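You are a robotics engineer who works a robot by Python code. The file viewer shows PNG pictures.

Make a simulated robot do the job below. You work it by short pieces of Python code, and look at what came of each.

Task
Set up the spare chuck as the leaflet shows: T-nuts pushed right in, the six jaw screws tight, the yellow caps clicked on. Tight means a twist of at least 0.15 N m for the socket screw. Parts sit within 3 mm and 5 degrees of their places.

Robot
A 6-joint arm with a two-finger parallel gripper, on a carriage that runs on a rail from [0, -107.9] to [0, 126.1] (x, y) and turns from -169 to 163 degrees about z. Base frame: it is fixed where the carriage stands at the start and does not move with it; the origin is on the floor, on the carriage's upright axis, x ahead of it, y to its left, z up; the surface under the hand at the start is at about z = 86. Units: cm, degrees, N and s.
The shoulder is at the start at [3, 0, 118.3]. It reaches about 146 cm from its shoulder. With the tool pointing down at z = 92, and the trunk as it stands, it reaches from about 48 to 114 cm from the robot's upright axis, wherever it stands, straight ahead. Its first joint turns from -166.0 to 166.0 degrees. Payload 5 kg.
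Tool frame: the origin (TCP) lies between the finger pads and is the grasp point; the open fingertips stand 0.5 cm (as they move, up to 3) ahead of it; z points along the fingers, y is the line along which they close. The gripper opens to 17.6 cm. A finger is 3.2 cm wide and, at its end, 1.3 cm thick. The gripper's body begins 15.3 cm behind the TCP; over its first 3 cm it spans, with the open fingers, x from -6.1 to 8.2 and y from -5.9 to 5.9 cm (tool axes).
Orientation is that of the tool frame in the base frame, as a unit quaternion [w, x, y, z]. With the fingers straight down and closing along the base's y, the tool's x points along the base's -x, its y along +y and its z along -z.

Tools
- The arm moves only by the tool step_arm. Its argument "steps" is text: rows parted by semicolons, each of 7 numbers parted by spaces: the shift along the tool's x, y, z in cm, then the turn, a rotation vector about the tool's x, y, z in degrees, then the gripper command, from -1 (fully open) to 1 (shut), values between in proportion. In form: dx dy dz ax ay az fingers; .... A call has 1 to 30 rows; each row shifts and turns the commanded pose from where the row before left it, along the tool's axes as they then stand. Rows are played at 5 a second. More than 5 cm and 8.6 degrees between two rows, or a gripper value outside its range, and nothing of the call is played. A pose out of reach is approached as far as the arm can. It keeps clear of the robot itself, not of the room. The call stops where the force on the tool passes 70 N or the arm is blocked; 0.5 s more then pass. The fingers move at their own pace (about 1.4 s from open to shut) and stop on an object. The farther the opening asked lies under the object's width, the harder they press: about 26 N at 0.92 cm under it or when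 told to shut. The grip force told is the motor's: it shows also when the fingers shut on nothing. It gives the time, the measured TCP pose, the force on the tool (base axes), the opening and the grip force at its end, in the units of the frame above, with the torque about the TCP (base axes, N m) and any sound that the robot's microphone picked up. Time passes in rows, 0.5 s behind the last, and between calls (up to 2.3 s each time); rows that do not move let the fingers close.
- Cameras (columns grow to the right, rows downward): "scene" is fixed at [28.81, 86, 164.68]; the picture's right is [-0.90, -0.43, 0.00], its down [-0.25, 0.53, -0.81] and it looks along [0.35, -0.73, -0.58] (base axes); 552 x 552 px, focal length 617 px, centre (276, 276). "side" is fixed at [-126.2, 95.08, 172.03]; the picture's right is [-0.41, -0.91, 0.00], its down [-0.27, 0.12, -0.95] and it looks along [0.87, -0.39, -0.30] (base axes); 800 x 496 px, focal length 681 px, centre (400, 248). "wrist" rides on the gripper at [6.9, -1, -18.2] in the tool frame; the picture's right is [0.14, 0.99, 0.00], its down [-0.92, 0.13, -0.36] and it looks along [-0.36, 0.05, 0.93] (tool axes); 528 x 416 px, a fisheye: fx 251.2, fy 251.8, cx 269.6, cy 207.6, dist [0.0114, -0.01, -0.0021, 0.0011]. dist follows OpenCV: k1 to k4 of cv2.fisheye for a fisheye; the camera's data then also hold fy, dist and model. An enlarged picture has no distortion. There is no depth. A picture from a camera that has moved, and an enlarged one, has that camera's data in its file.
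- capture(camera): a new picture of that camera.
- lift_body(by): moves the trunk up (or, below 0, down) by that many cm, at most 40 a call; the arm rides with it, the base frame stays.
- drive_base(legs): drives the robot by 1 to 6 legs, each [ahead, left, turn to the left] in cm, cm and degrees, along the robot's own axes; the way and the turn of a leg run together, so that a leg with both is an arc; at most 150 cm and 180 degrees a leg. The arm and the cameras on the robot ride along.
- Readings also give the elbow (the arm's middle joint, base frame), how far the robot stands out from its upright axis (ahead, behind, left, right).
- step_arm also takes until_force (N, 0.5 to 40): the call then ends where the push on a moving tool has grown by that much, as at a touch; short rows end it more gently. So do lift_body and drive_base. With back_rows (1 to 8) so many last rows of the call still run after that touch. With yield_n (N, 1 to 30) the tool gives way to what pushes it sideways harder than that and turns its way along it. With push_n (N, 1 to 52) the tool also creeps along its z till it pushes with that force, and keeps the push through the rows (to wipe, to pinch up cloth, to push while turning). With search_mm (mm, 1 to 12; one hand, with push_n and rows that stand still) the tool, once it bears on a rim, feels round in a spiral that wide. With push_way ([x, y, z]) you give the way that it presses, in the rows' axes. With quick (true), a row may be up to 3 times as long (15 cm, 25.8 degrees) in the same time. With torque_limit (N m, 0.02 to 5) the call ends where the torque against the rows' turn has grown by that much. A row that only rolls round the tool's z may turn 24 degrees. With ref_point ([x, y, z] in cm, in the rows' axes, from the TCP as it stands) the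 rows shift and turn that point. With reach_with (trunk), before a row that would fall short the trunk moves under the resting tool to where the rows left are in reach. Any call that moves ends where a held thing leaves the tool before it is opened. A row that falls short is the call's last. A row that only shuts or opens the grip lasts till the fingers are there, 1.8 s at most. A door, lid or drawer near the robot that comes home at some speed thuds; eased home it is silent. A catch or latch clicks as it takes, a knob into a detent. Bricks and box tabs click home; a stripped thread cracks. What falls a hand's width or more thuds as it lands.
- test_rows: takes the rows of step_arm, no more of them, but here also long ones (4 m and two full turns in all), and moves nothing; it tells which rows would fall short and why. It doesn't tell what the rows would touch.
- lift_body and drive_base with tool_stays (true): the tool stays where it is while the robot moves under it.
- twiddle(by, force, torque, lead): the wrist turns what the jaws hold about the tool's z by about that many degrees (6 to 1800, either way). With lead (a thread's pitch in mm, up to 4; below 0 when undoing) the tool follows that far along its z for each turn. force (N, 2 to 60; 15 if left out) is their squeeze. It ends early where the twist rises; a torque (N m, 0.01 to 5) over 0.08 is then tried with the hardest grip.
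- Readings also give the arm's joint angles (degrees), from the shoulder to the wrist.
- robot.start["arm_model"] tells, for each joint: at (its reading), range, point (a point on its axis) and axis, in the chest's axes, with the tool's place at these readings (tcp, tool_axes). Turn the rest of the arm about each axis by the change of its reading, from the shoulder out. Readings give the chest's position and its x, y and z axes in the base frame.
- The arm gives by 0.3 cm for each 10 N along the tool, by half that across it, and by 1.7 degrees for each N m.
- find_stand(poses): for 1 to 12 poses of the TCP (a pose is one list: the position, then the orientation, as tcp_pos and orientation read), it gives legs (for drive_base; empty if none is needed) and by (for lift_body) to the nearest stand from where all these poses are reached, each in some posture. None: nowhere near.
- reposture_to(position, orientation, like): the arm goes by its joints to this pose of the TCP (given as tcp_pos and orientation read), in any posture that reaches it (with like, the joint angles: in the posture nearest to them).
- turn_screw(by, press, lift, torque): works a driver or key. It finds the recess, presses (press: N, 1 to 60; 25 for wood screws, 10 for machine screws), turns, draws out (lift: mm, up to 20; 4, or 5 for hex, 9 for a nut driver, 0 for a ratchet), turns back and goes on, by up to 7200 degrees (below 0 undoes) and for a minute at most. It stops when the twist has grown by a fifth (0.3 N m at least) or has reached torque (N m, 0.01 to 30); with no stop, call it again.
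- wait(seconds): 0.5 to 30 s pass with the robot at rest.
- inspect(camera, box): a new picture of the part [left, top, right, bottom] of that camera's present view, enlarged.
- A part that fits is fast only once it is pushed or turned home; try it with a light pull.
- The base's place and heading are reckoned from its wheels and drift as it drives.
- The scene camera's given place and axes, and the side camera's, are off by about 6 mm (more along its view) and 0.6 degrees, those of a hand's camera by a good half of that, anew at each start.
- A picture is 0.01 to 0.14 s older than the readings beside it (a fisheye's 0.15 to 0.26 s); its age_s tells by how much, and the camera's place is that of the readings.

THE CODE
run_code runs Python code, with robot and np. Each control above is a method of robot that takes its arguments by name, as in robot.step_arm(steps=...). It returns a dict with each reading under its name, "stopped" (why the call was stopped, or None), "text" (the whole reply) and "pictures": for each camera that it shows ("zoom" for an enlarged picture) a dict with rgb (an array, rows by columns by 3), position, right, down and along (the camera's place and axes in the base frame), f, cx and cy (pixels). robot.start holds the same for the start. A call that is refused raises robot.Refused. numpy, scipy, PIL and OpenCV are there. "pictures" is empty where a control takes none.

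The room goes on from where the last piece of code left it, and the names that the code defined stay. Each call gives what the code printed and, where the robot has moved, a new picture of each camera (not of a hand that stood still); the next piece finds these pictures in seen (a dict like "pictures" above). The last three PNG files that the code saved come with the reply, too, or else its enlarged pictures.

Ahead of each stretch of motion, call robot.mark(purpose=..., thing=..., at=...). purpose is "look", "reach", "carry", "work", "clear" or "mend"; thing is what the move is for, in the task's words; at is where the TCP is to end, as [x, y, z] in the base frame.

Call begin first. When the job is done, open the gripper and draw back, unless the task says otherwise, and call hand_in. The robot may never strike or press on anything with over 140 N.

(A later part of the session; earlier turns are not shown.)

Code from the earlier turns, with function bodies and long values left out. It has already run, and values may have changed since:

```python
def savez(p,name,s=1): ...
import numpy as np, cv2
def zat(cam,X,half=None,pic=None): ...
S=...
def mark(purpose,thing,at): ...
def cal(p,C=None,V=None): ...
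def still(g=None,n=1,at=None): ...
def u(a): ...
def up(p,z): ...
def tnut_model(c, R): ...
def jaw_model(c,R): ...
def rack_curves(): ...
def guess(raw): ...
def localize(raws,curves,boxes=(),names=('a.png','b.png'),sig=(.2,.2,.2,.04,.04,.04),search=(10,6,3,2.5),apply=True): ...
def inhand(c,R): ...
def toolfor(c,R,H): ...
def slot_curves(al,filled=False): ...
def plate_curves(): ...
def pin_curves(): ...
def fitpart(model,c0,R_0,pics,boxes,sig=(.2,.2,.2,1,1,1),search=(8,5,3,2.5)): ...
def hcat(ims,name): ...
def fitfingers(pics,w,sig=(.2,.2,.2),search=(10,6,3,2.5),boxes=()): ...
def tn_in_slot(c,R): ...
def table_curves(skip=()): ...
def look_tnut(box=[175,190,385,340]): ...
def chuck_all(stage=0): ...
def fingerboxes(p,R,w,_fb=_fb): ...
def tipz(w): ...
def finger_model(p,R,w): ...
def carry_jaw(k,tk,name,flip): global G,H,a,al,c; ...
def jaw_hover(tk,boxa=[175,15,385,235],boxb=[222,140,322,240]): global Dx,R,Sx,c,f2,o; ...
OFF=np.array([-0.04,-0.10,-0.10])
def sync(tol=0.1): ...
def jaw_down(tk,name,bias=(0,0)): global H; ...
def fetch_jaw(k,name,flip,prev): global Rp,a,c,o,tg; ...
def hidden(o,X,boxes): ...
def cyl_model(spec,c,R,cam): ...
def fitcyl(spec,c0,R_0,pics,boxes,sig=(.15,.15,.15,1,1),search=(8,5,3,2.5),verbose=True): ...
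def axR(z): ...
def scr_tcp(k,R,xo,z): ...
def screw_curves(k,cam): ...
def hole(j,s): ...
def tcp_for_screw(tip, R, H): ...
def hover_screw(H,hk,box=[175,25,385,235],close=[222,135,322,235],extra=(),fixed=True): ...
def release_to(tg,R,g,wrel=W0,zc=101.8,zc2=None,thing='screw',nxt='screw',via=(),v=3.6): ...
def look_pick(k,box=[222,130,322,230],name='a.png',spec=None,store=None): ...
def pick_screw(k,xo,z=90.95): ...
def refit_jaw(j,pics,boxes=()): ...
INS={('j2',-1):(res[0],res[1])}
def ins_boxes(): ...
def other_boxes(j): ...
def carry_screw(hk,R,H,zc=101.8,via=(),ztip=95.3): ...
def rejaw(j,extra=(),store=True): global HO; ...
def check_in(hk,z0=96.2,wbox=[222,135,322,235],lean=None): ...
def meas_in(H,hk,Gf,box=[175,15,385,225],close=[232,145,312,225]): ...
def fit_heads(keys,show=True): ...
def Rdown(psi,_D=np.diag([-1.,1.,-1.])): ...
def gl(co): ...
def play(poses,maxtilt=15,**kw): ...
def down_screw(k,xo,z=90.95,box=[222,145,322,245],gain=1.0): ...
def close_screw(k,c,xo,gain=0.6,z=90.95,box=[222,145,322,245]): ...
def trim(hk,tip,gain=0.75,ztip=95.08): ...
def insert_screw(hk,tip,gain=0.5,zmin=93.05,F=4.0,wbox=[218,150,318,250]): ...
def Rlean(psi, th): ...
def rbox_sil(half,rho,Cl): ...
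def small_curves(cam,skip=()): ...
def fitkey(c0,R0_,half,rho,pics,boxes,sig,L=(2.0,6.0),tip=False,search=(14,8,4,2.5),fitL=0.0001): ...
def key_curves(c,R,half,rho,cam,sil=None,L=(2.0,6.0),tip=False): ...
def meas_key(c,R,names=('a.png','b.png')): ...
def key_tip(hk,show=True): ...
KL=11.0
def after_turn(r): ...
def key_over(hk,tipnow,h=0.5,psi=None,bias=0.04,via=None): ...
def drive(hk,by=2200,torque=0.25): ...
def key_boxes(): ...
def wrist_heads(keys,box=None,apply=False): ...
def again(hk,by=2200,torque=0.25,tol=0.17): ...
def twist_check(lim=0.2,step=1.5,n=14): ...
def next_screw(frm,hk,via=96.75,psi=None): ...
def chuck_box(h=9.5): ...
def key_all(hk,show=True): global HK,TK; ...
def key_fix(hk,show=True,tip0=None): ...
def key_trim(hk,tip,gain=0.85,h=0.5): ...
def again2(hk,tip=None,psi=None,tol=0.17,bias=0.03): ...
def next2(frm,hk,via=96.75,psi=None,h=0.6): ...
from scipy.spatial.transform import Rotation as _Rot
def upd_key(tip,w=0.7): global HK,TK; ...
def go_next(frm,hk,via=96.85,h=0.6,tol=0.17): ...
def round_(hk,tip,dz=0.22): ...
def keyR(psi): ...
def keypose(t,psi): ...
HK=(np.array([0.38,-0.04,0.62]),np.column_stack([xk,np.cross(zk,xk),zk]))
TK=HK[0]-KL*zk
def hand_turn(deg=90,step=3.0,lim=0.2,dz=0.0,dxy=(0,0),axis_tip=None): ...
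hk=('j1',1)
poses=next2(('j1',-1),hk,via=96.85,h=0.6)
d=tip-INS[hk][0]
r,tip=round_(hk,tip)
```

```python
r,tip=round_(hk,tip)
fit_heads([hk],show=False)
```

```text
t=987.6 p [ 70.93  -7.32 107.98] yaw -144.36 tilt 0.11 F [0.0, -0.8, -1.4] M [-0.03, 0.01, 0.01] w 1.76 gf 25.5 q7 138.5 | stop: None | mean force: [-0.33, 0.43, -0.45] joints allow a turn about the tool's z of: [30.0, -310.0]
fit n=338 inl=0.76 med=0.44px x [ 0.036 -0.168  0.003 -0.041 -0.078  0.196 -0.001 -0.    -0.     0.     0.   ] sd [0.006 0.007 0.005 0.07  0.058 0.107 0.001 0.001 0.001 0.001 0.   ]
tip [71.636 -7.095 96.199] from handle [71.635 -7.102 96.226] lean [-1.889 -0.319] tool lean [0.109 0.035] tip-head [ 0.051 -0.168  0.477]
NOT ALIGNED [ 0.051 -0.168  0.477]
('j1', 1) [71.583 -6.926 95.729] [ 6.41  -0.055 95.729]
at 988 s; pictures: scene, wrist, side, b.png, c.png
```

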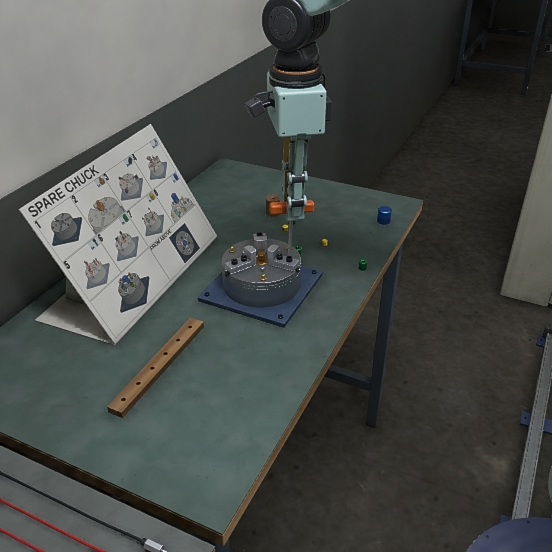

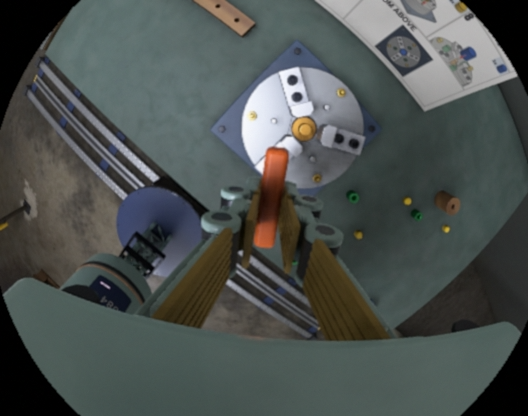

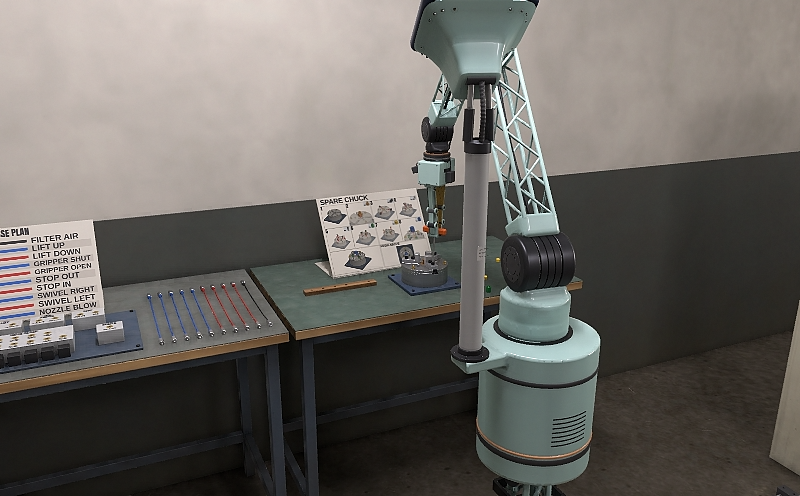

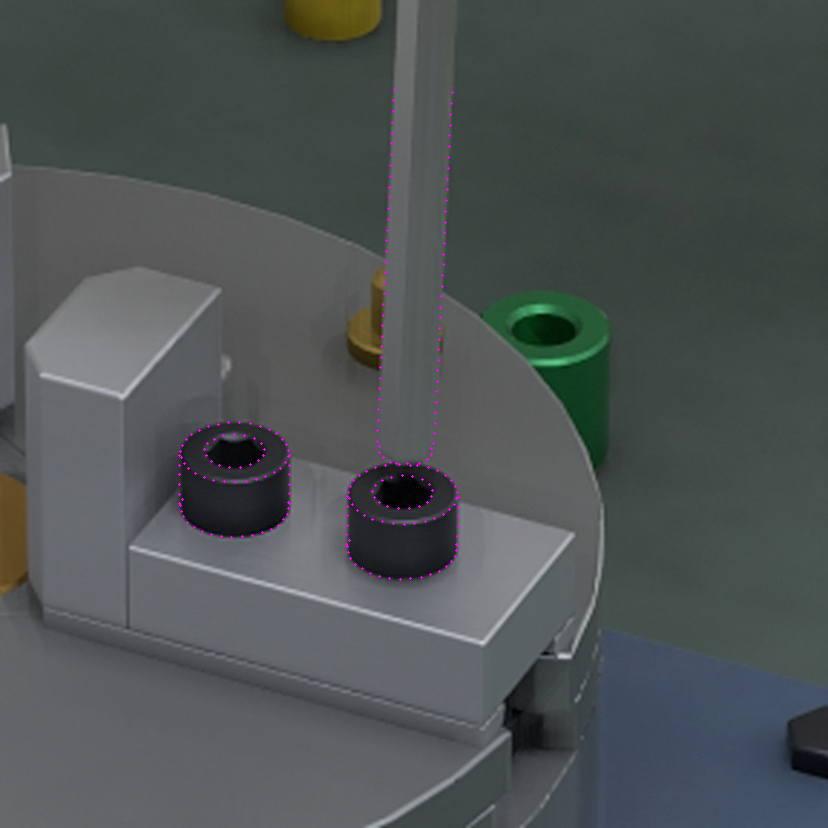

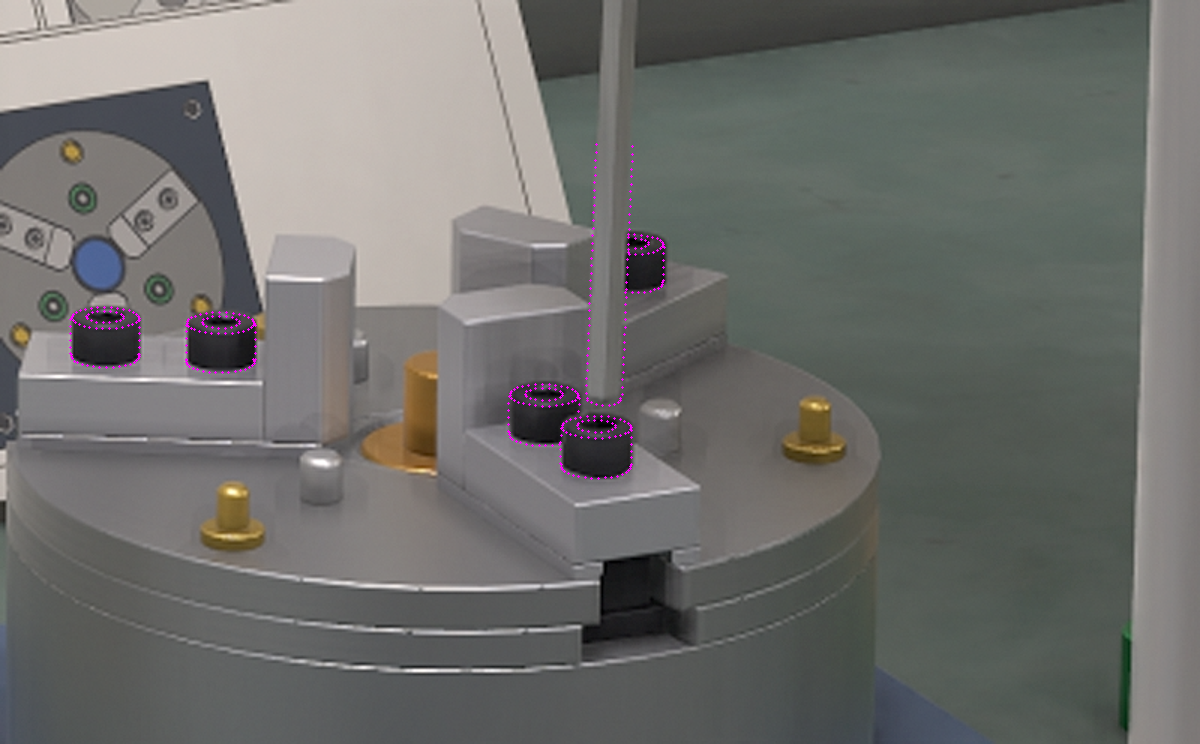

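```python
r=drive(hk)
INS[hk]=(INS[hk][0]-np.array([0,0,0.125*r['turned']/360]),np.eye(3))
fit_heads([hk],show=False)
```

```text
t=1050.4 p [ 71.53  -6.6  107.65] yaw 54.67 tilt 3.43 F [-0.5, 0.3, 0.4] M [-0.07, 0.09, -0.04] w 1.76 gf 25.7 q7 -65.5 | stop: the bit has found no recess | mean force: [-0.1, 0.0, 3.32] turned: 0.0 stopped: the bit has found no recess
clock: 1050.4
tcp_pos: [71.53, -6.6, 107.65]
wrist_force: [-0.5, 0.3, 0.4]
mean force: [-0.1, 0.0, 3.32]
moment: [-0.07, 0.09, -0.04]
width: 1.76
grasp_force: 25.7
joint angles: [7.1, 27.4, 0.0, 112.4, 4.8, 38.4, -65.5]
turned: 0.0
stopped: the bit has found no recess 
wall 76.16064643859863
('j1', 1) [71.578 -6.915 95.685] [ 6.415 -0.066 95.685]
at 1050 s; pictures: scene, wrist, side, b.png, c.png
```

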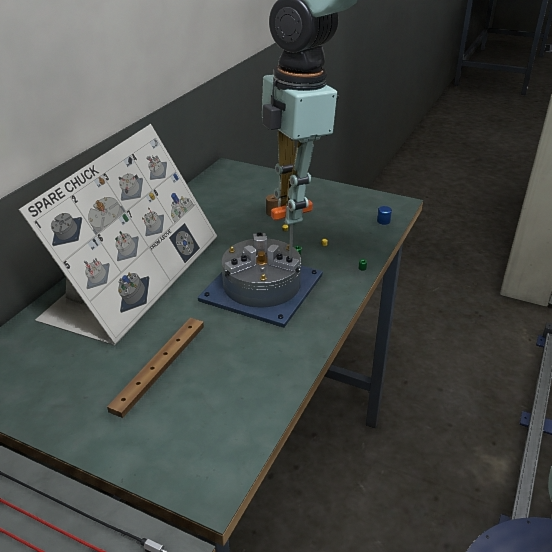

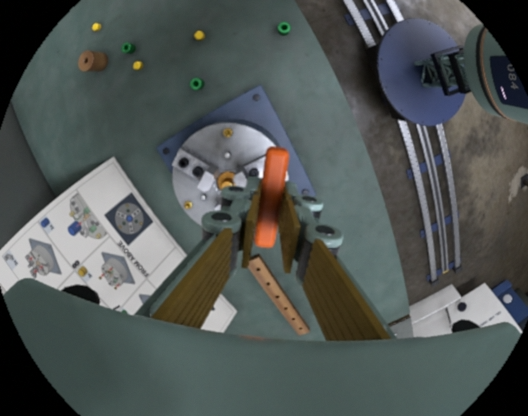

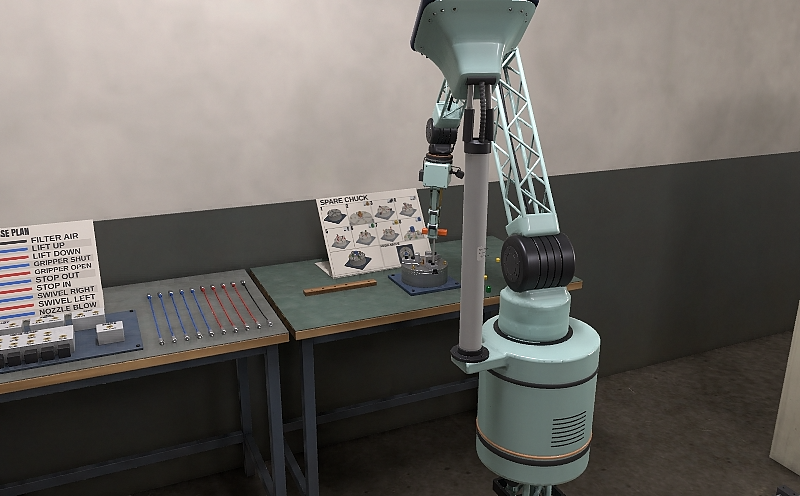

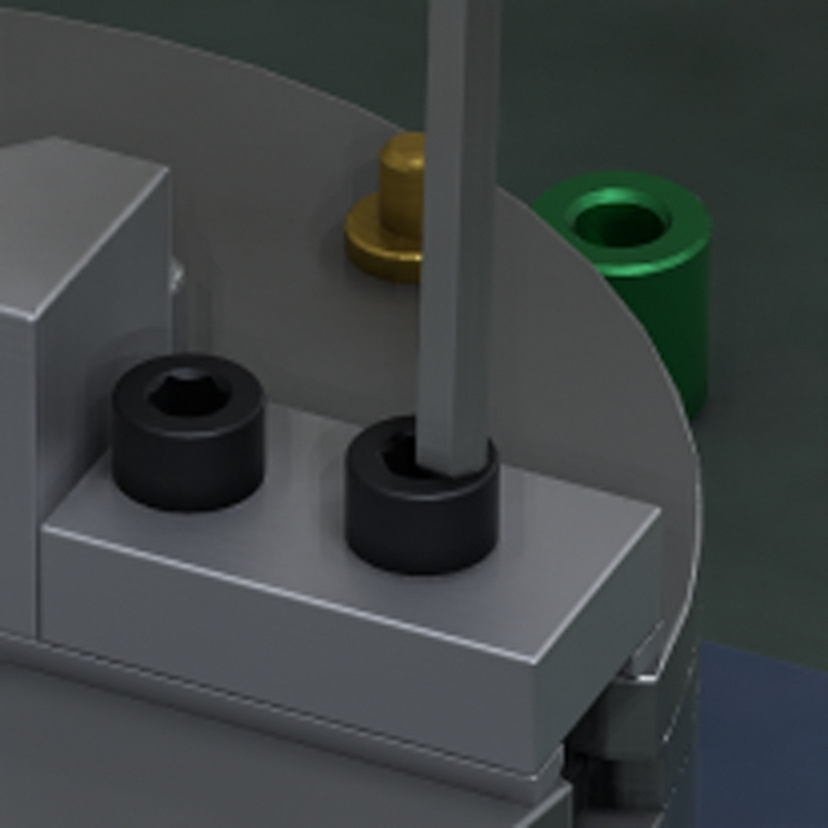

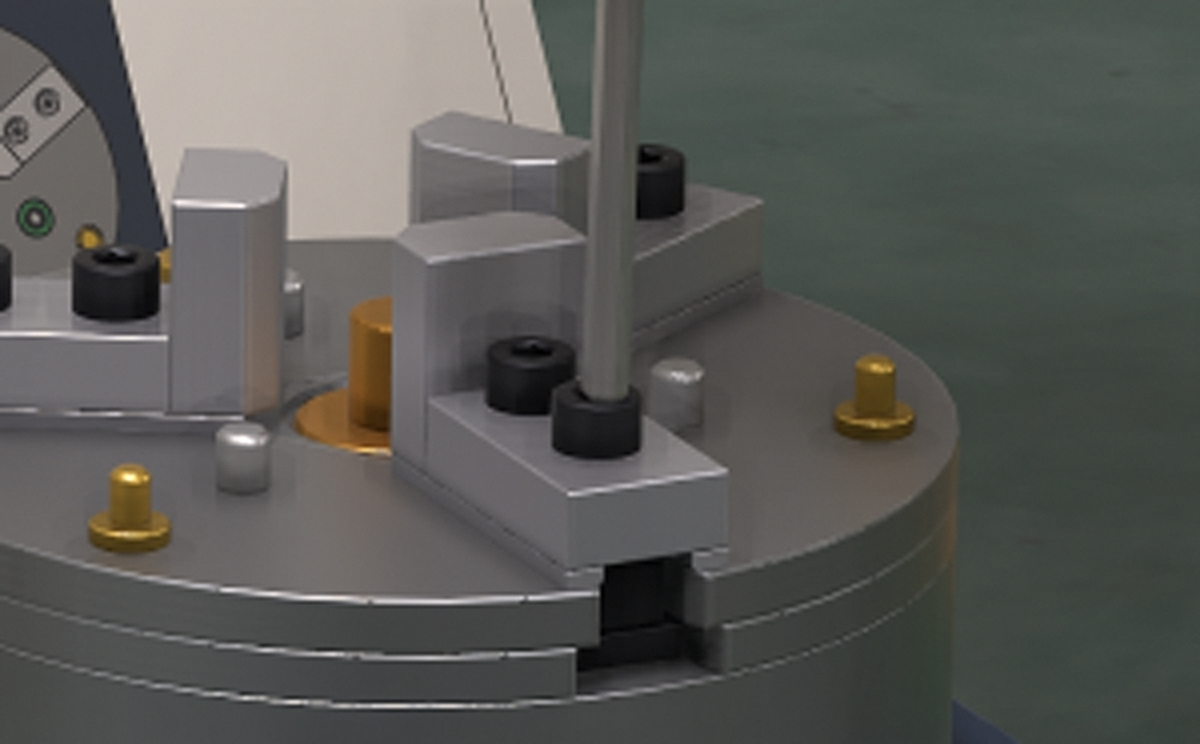

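```python
tip=key_fix(hk,tip0=np.array([71.33,-6.93,95.70]))
print('tip in hand',S.R.T@(tip-(S.p+OFF)),'lean in hand',np.degrees((S.R.T@S.keylean)[:2]))
```

```text
fit n=347 inl=0.77 med=0.28px x [-0.073  0.202  0.031 -0.974 -0.086  0.081 -0.    -0.    -0.001  0.    -0.   ] sd [0.006 0.006 0.005 0.06  0.059 0.1   0.001 0.001 0.001 0.001 0.   ]
tip [71.278 -6.904 95.779] from handle [71.273 -6.915 95.727] lean [-0.55  -0.846] tool lean [-2.063 -2.743] tip-head [-0.3    0.01   0.094]
tip in hand [ 0.993  0.074 11.732] lean in hand [-2.424 -0.138]
at 1050 s; pictures: b.png, c.png
```

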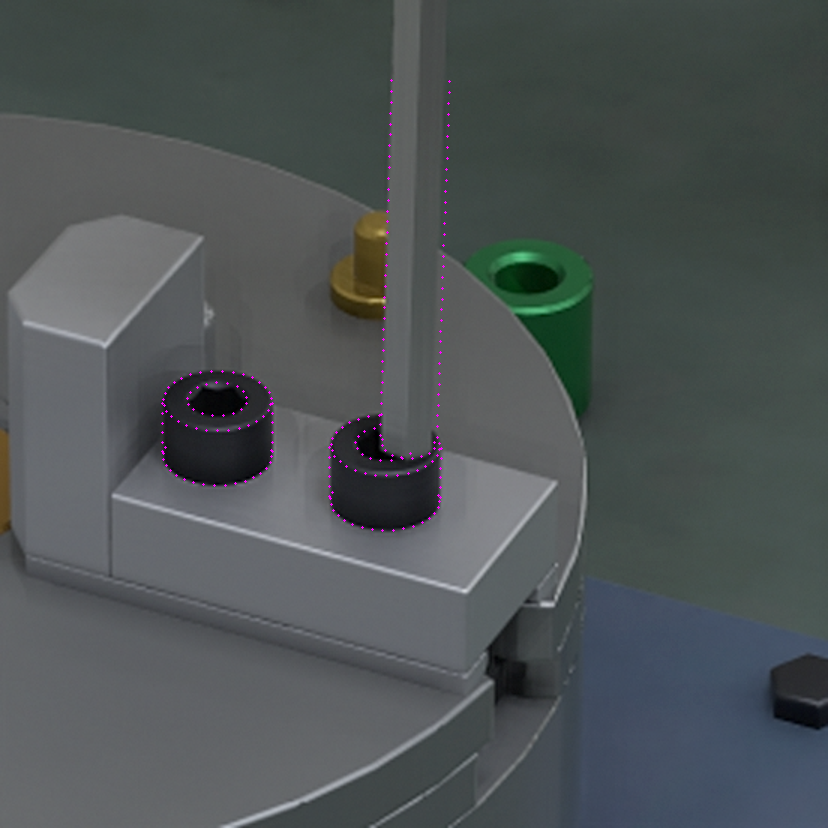

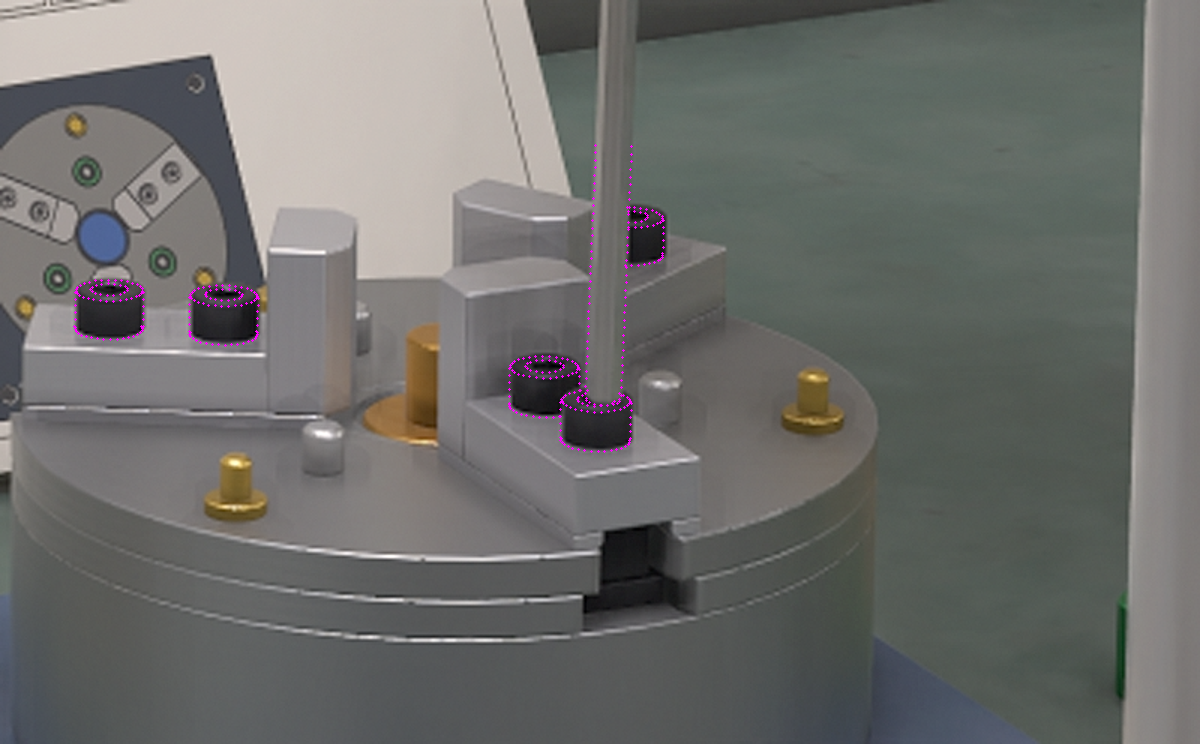

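```python
c,R=meas_key(S.cp+S.cR@HK[0],S.cR@HK[1])
import cv2
from PIL import Image
def rectify(pic,c,half=0.75,n=450):
    xs=np.linspace(-half,half,n); X,Y=np.meshgrid(xs,-xs)
    W=np.stack([c[0]+X,c[1]+Y,np.full_like(X,c[2])],-1)-np.array(pic['position'])
    zc=W@np.array(pic['along']); uu=pic['cx']+pic['f']*(W@np.array(pic['right']))/zc; vv=pic['cy']+pic['f']*(W@np.array(pic['down']))/zc
    im=cv2.remap(np.asarray(pic['rgb']),(uu-0.5).astype(np.float32),(vv-0.5).astype(np.float32),cv2.INTER_CUBIC)
    return np.clip((im.astype(float)/90)**0.6*255,0,255).astype(np.uint8)
pic=cal(zat('scene',np.array([72.7,-6.94,95.7]),half=12))
im=np.hstack([rectify(pic,INS[('j1',1)][0]),rectify(pic,INS[('j1',-1)][0])])
Image.fromarray(im).save('b.png')
```

```text
fit n=81 inl=0.93 med=0.23px x [-0.021  0.063 -0.07  -0.626  0.121  0.175 -0.     0.001 -0.     0.     0.   ] sd [0.003 0.006 0.019 0.233 0.233 0.037 0.001 0.001 0.001 0.001 0.   ]
key in hand [0.345 0.014 0.891] [ 0.999 -0.004 -0.039] [-0.039 -0.009 -0.999]
at 1050 s; pictures: a.png, b.png
```

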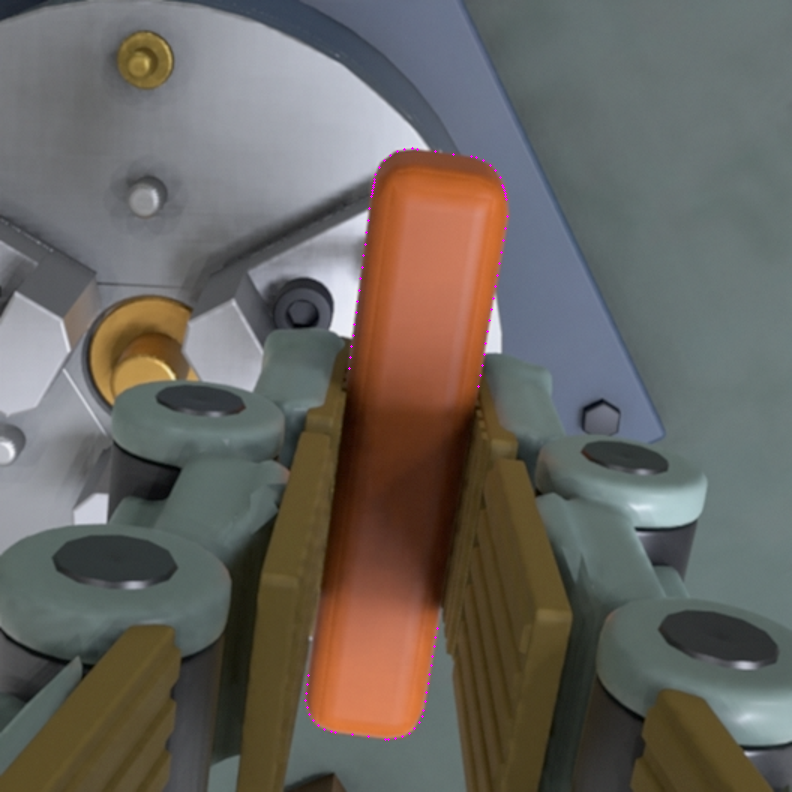

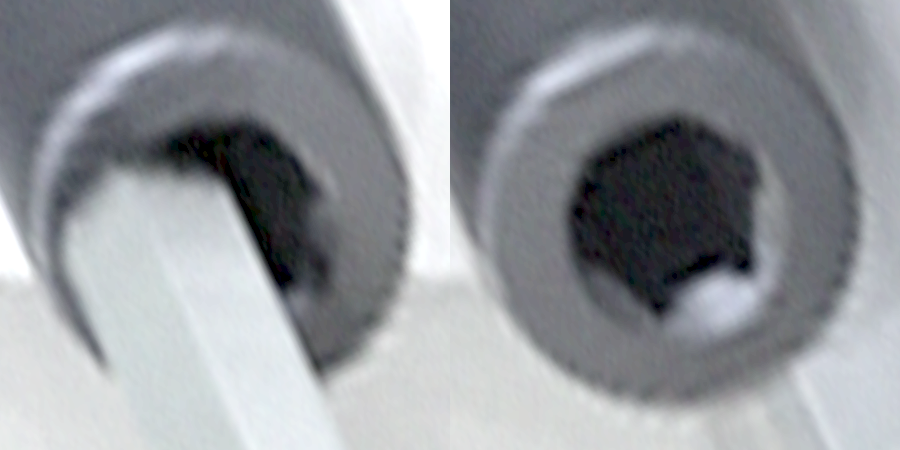

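```python
zk=np.array([-np.radians(2.35),-np.radians(0.35),-1.0]); zk/=np.linalg.norm(zk)
xk=np.array([1.0,0,0]); xk-=zk*(xk@zk); xk/=np.linalg.norm(xk)
HK=(np.array([0.42,0.01,0.8]),np.column_stack([xk,np.cross(zk,xk),zk])); TK=HK[0]-KL*zk; print(TK)
INS[hk]=(np.array([71.585,-6.93,95.685]),np.eye(3))
tip=np.array([71.28,-6.905,95.72]); S.cR=S.R.copy(); S.cp=tip-S.cR@TK
R1=keyR(73.0); rv=_Rot.from_matrix(S.cR.T@R1).as_rotvec(); t1=INS[hk][0]+np.array([0,0,0.35])
poses=[(tip+np.array([0,0,0.3])-S.cR@TK,S.cR,1.0)]
for f in (1/3,2/3,1):
    Rf=S.cR@_Rot.from_rotvec(f*rv).as_matrix(); t=tip+np.array([0,0,0.3]); t=t+f*(t1-t); poses.append((t-Rf@TK,Rf,1.0))
mark('mend','jaw screw',poses[-1][0])
r=play(poses+poses[-1:]*2)
tip=key_fix(hk,tip0=t1)
print('tip in hand',S.R.T@(tip-(S.p+OFF)),'lean in hand',np.degrees((S.R.T@S.keylean)[:2]))
pic=cal(zat('scene',np.array([72.7,-6.94,95.7]),half=12))
Image.fromarray(np.hstack([rectify(pic,INS[('j1',1)][0]),rectify(pic,INS[('j1',-1)][0])])).save('a.png')
```

```text
[ 0.871  0.077 11.791]
t=1051.8 p [ 71.78  -6.49 107.94] yaw 73.07 tilt 2.26 F [-0.1, 0.6, -0.8] M [-0.01, 0.02, -0.01] w 1.76 gf 25.6 q7 -82.2 | stop: None | mean force: [0.41, 0.22, -0.13] joints allow a turn about the tool's z of: [250.0, -90.0]
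fit n=327 inl=0.82 med=0.27px x [ 0.074  0.006  0.029 -0.344 -0.22   0.463 -0.    -0.001 -0.001  0.001 -0.   ] sd [0.011 0.009 0.006 0.078 0.099 0.192 0.001 0.001 0.001 0.001 0.   ]
tip [71.699 -6.978 96.071] from handle [71.701 -6.99  96.064] lean [-0.221  0.343] tool lean [-0.883 -2.081] tip-head [ 0.114 -0.048  0.386]
tip in hand [ 0.844 -0.025 11.745] lean in hand [-2.511  0.072]
at 1052 s; pictures: scene, wrist, side, b.png, c.png, a.png
```

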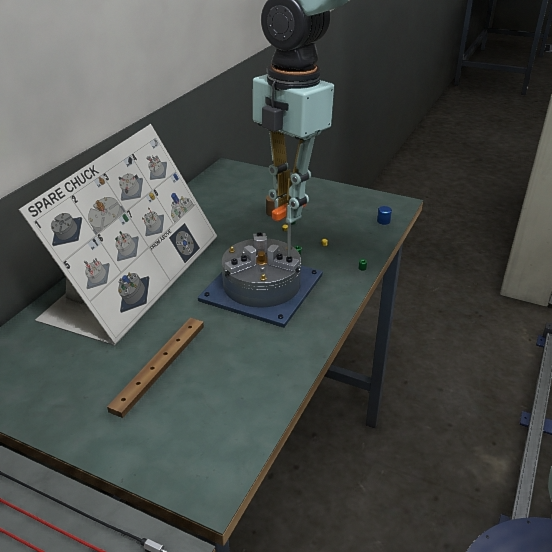

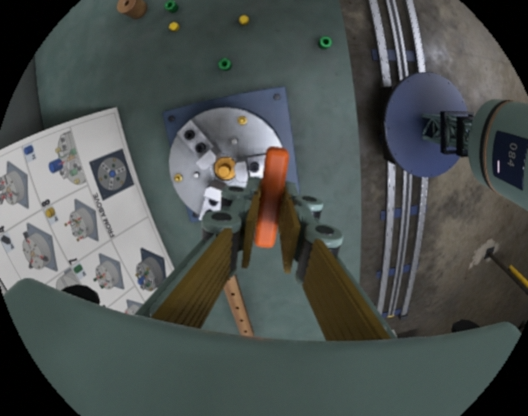

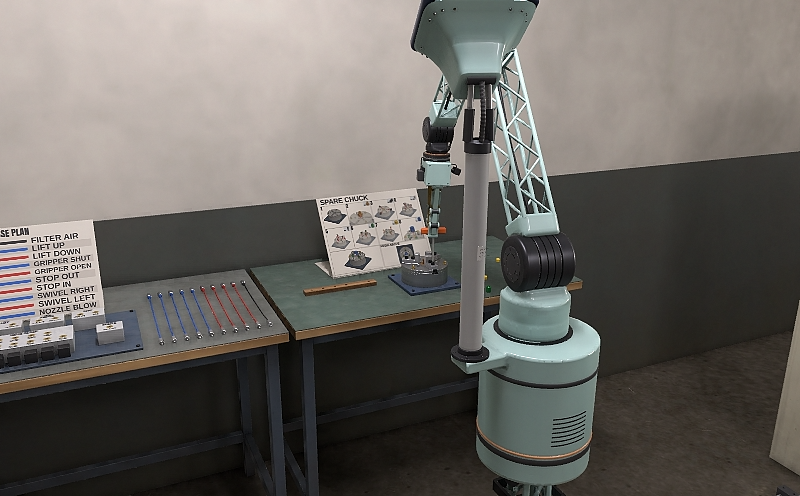

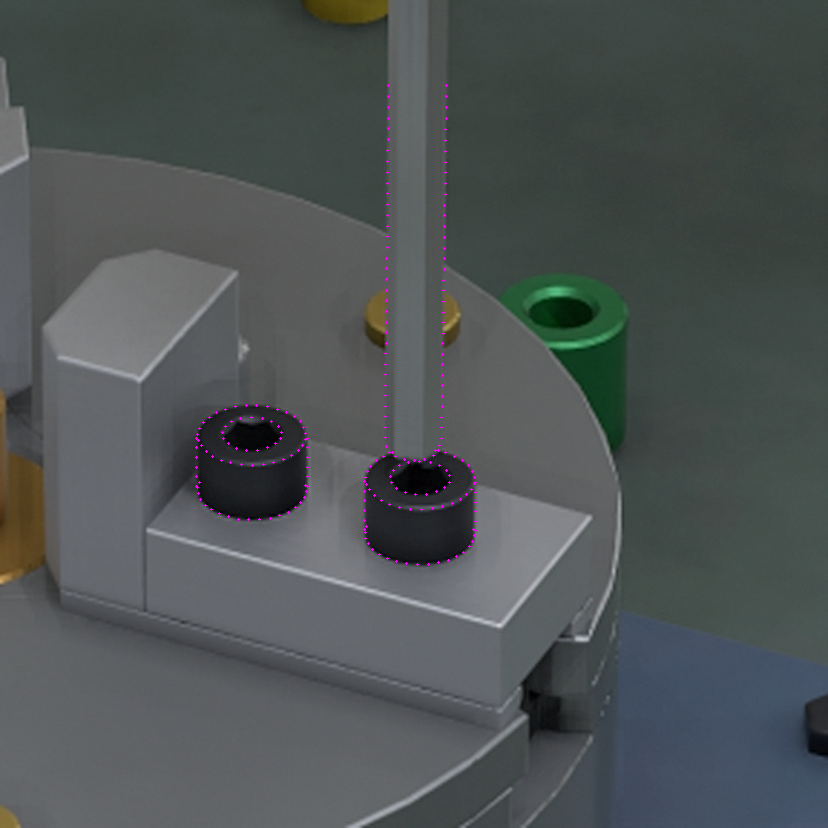

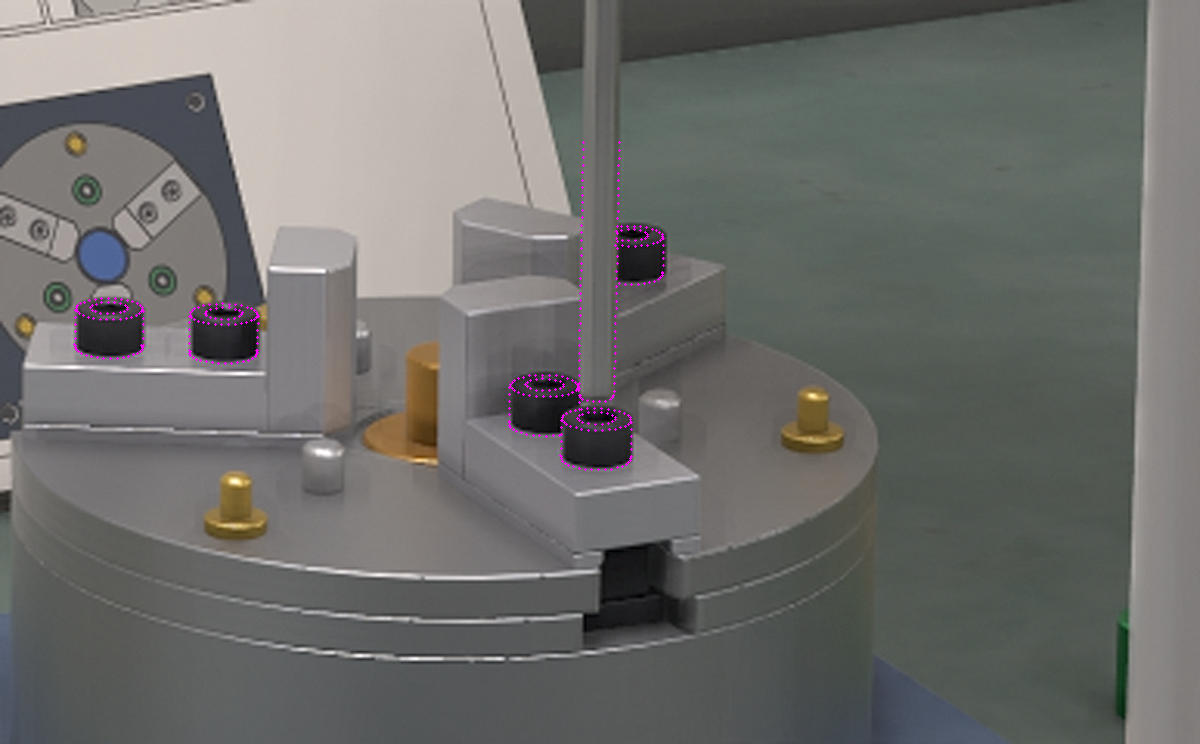

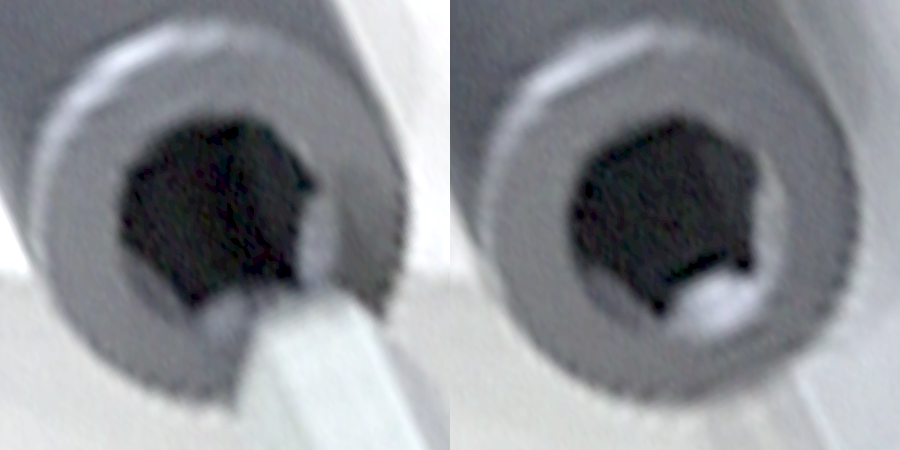

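```python
S.cp=tip-S.cR@TK; z0=S.p[2]; p0=S.cp.copy(); d=(INS[hk][0]-tip)*0.85; d[2]=0
R1=keyR(72.0)
poses=[(p0+d-np.array([0,0,0.1]),R1,1.0)]+[(p0+d-np.array([0,0,dz]),R1,1.0) for dz in np.linspace(0.1,0.86,6)[1:]]
mark('mend','jaw screw',poses[-1][0])
r=play(poses+poses[-1:],until_force=4)
print('went down',z0-S.p[2], 'tip z',tip[2]-(z0-S.p[2]))
savez(zat('scene',up(INS[hk][0][:2],96),half=14),'b.png',1.5)
```

```text
t=1053.3 p [ 71.78  -6.43 107.09] yaw 72.66 tilt 2.16 F [0.0, -0.6, -0.6] M [-0.02, 0.08, 0.02] w 1.76 gf 25.6 q7 -81.5 | stop: None | joints allow a turn about the tool's z of: [250.0, -90.0]
went down 0.8499999999999943 tip z 95.22126702096732
at 1053 s; pictures: scene, wrist, side, b.png
```

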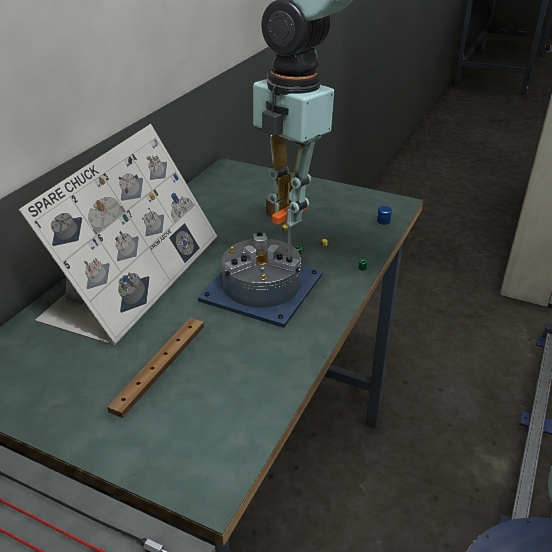

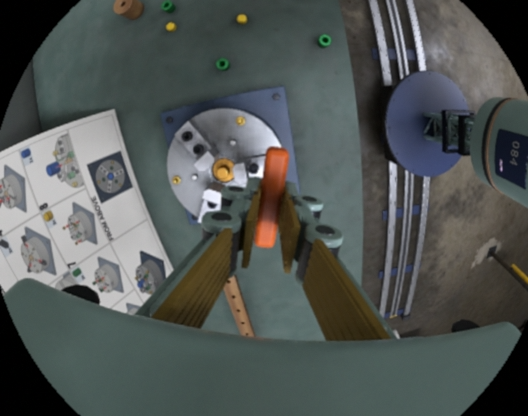

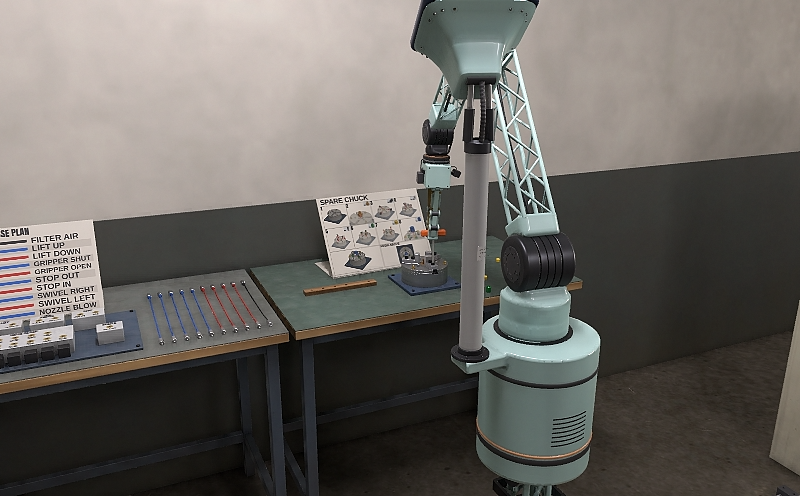

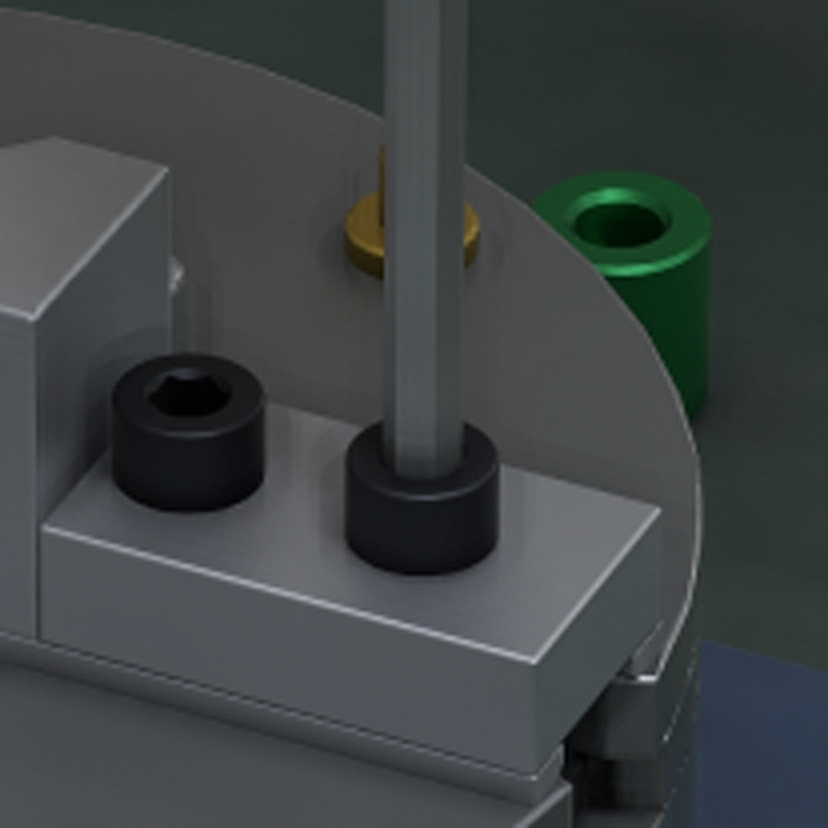

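```python
r=hand_turn(dz=-0.08,lim=0.22)
fit_heads([hk],show=False)
print(r['stopped'])
```

```text
t=1059.8 p [ 71.92  -6.82 107.03] yaw -17.61 tilt 2.72 F [-0.4, 0.1, 4.6] M [-0.04, 0.08, 0.01] w 1.76 gf 25.9 q7 13.4 | stop: None | joints allow a turn about the tool's z of: [160.0, -180.0]
turned 94.9 cmd tip [71.596 -6.935 95.131]
('j1', 1) [71.575 -6.914 95.66 ] [ 6.418 -0.067 95.66 ]
None
at 1060 s; pictures: scene, wrist, side, 900_zoom.png, 901_zoom.png
```

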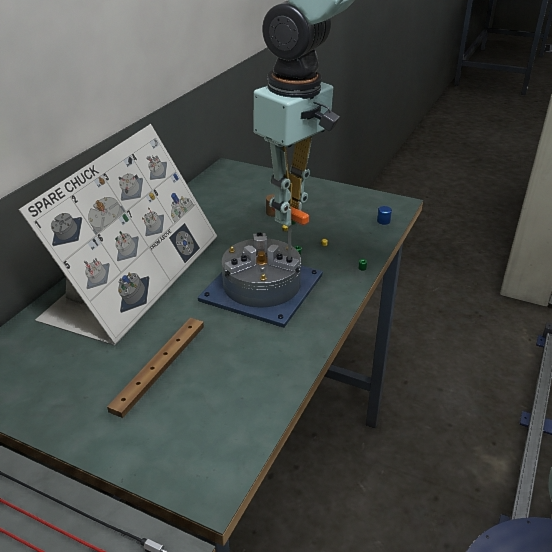

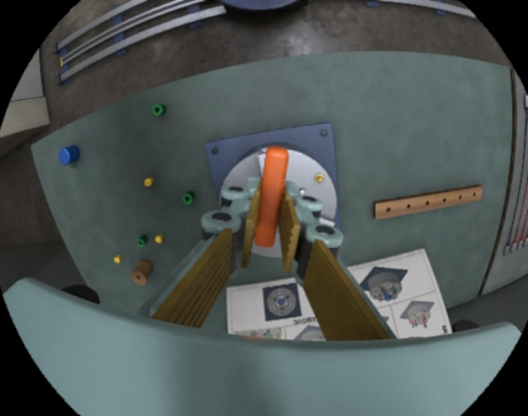

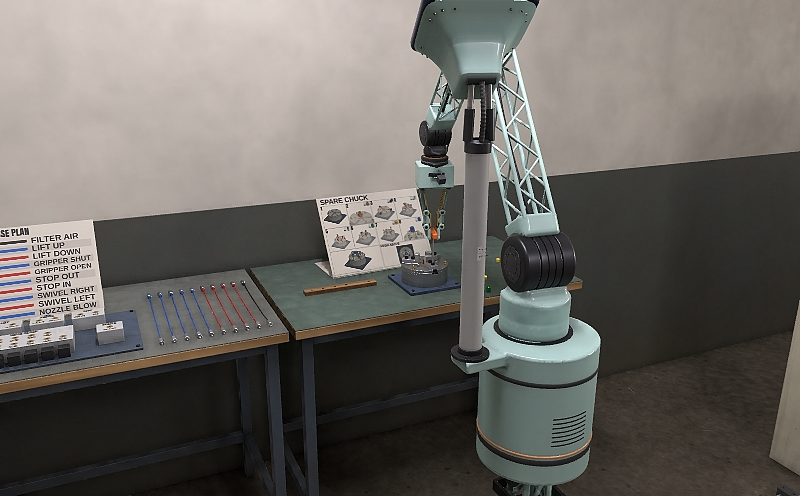

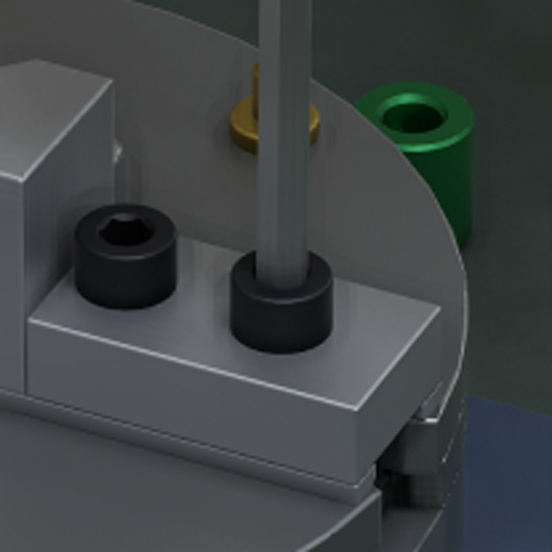

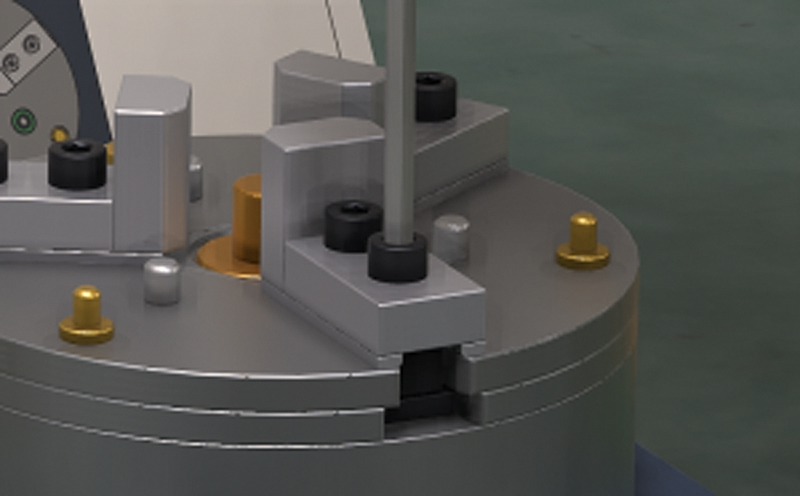

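```python
r=hand_turn(dz=0.03,lim=0.22)
fit_heads([hk],show=False)
print(r['stopped'])
```

```text
t=1063.2 p [ 71.83  -7.25 107.21] yaw -46.55 tilt 2.55 F [-1.0, -0.9, 0.9] M [0.04, -0.01, 0.04] w 1.76 gf 25.9 q7 42.7 | stop: stopped in row 11: the torque grew by the amount asked; the commanded pose is now the measured one | joints allow a turn about the tool's z of: [120.0, -210.0] stopped in row 11: the torque grew by the amount asked; the commanded pose is now the measured one
  now at [ 72.09   -7.4   106.995]
turned 29.300000000000004 cmd tip [71.996 -6.985 95.18 ]
('j1', 1) [71.576 -6.914 95.656] [ 6.416 -0.066 95.656]
stopped in row 11: the torque grew by the amount asked; the commanded pose is now the measured one
at 1063 s; pictures: scene, wrist, side, 904_zoom.png, 905_zoom.png
```

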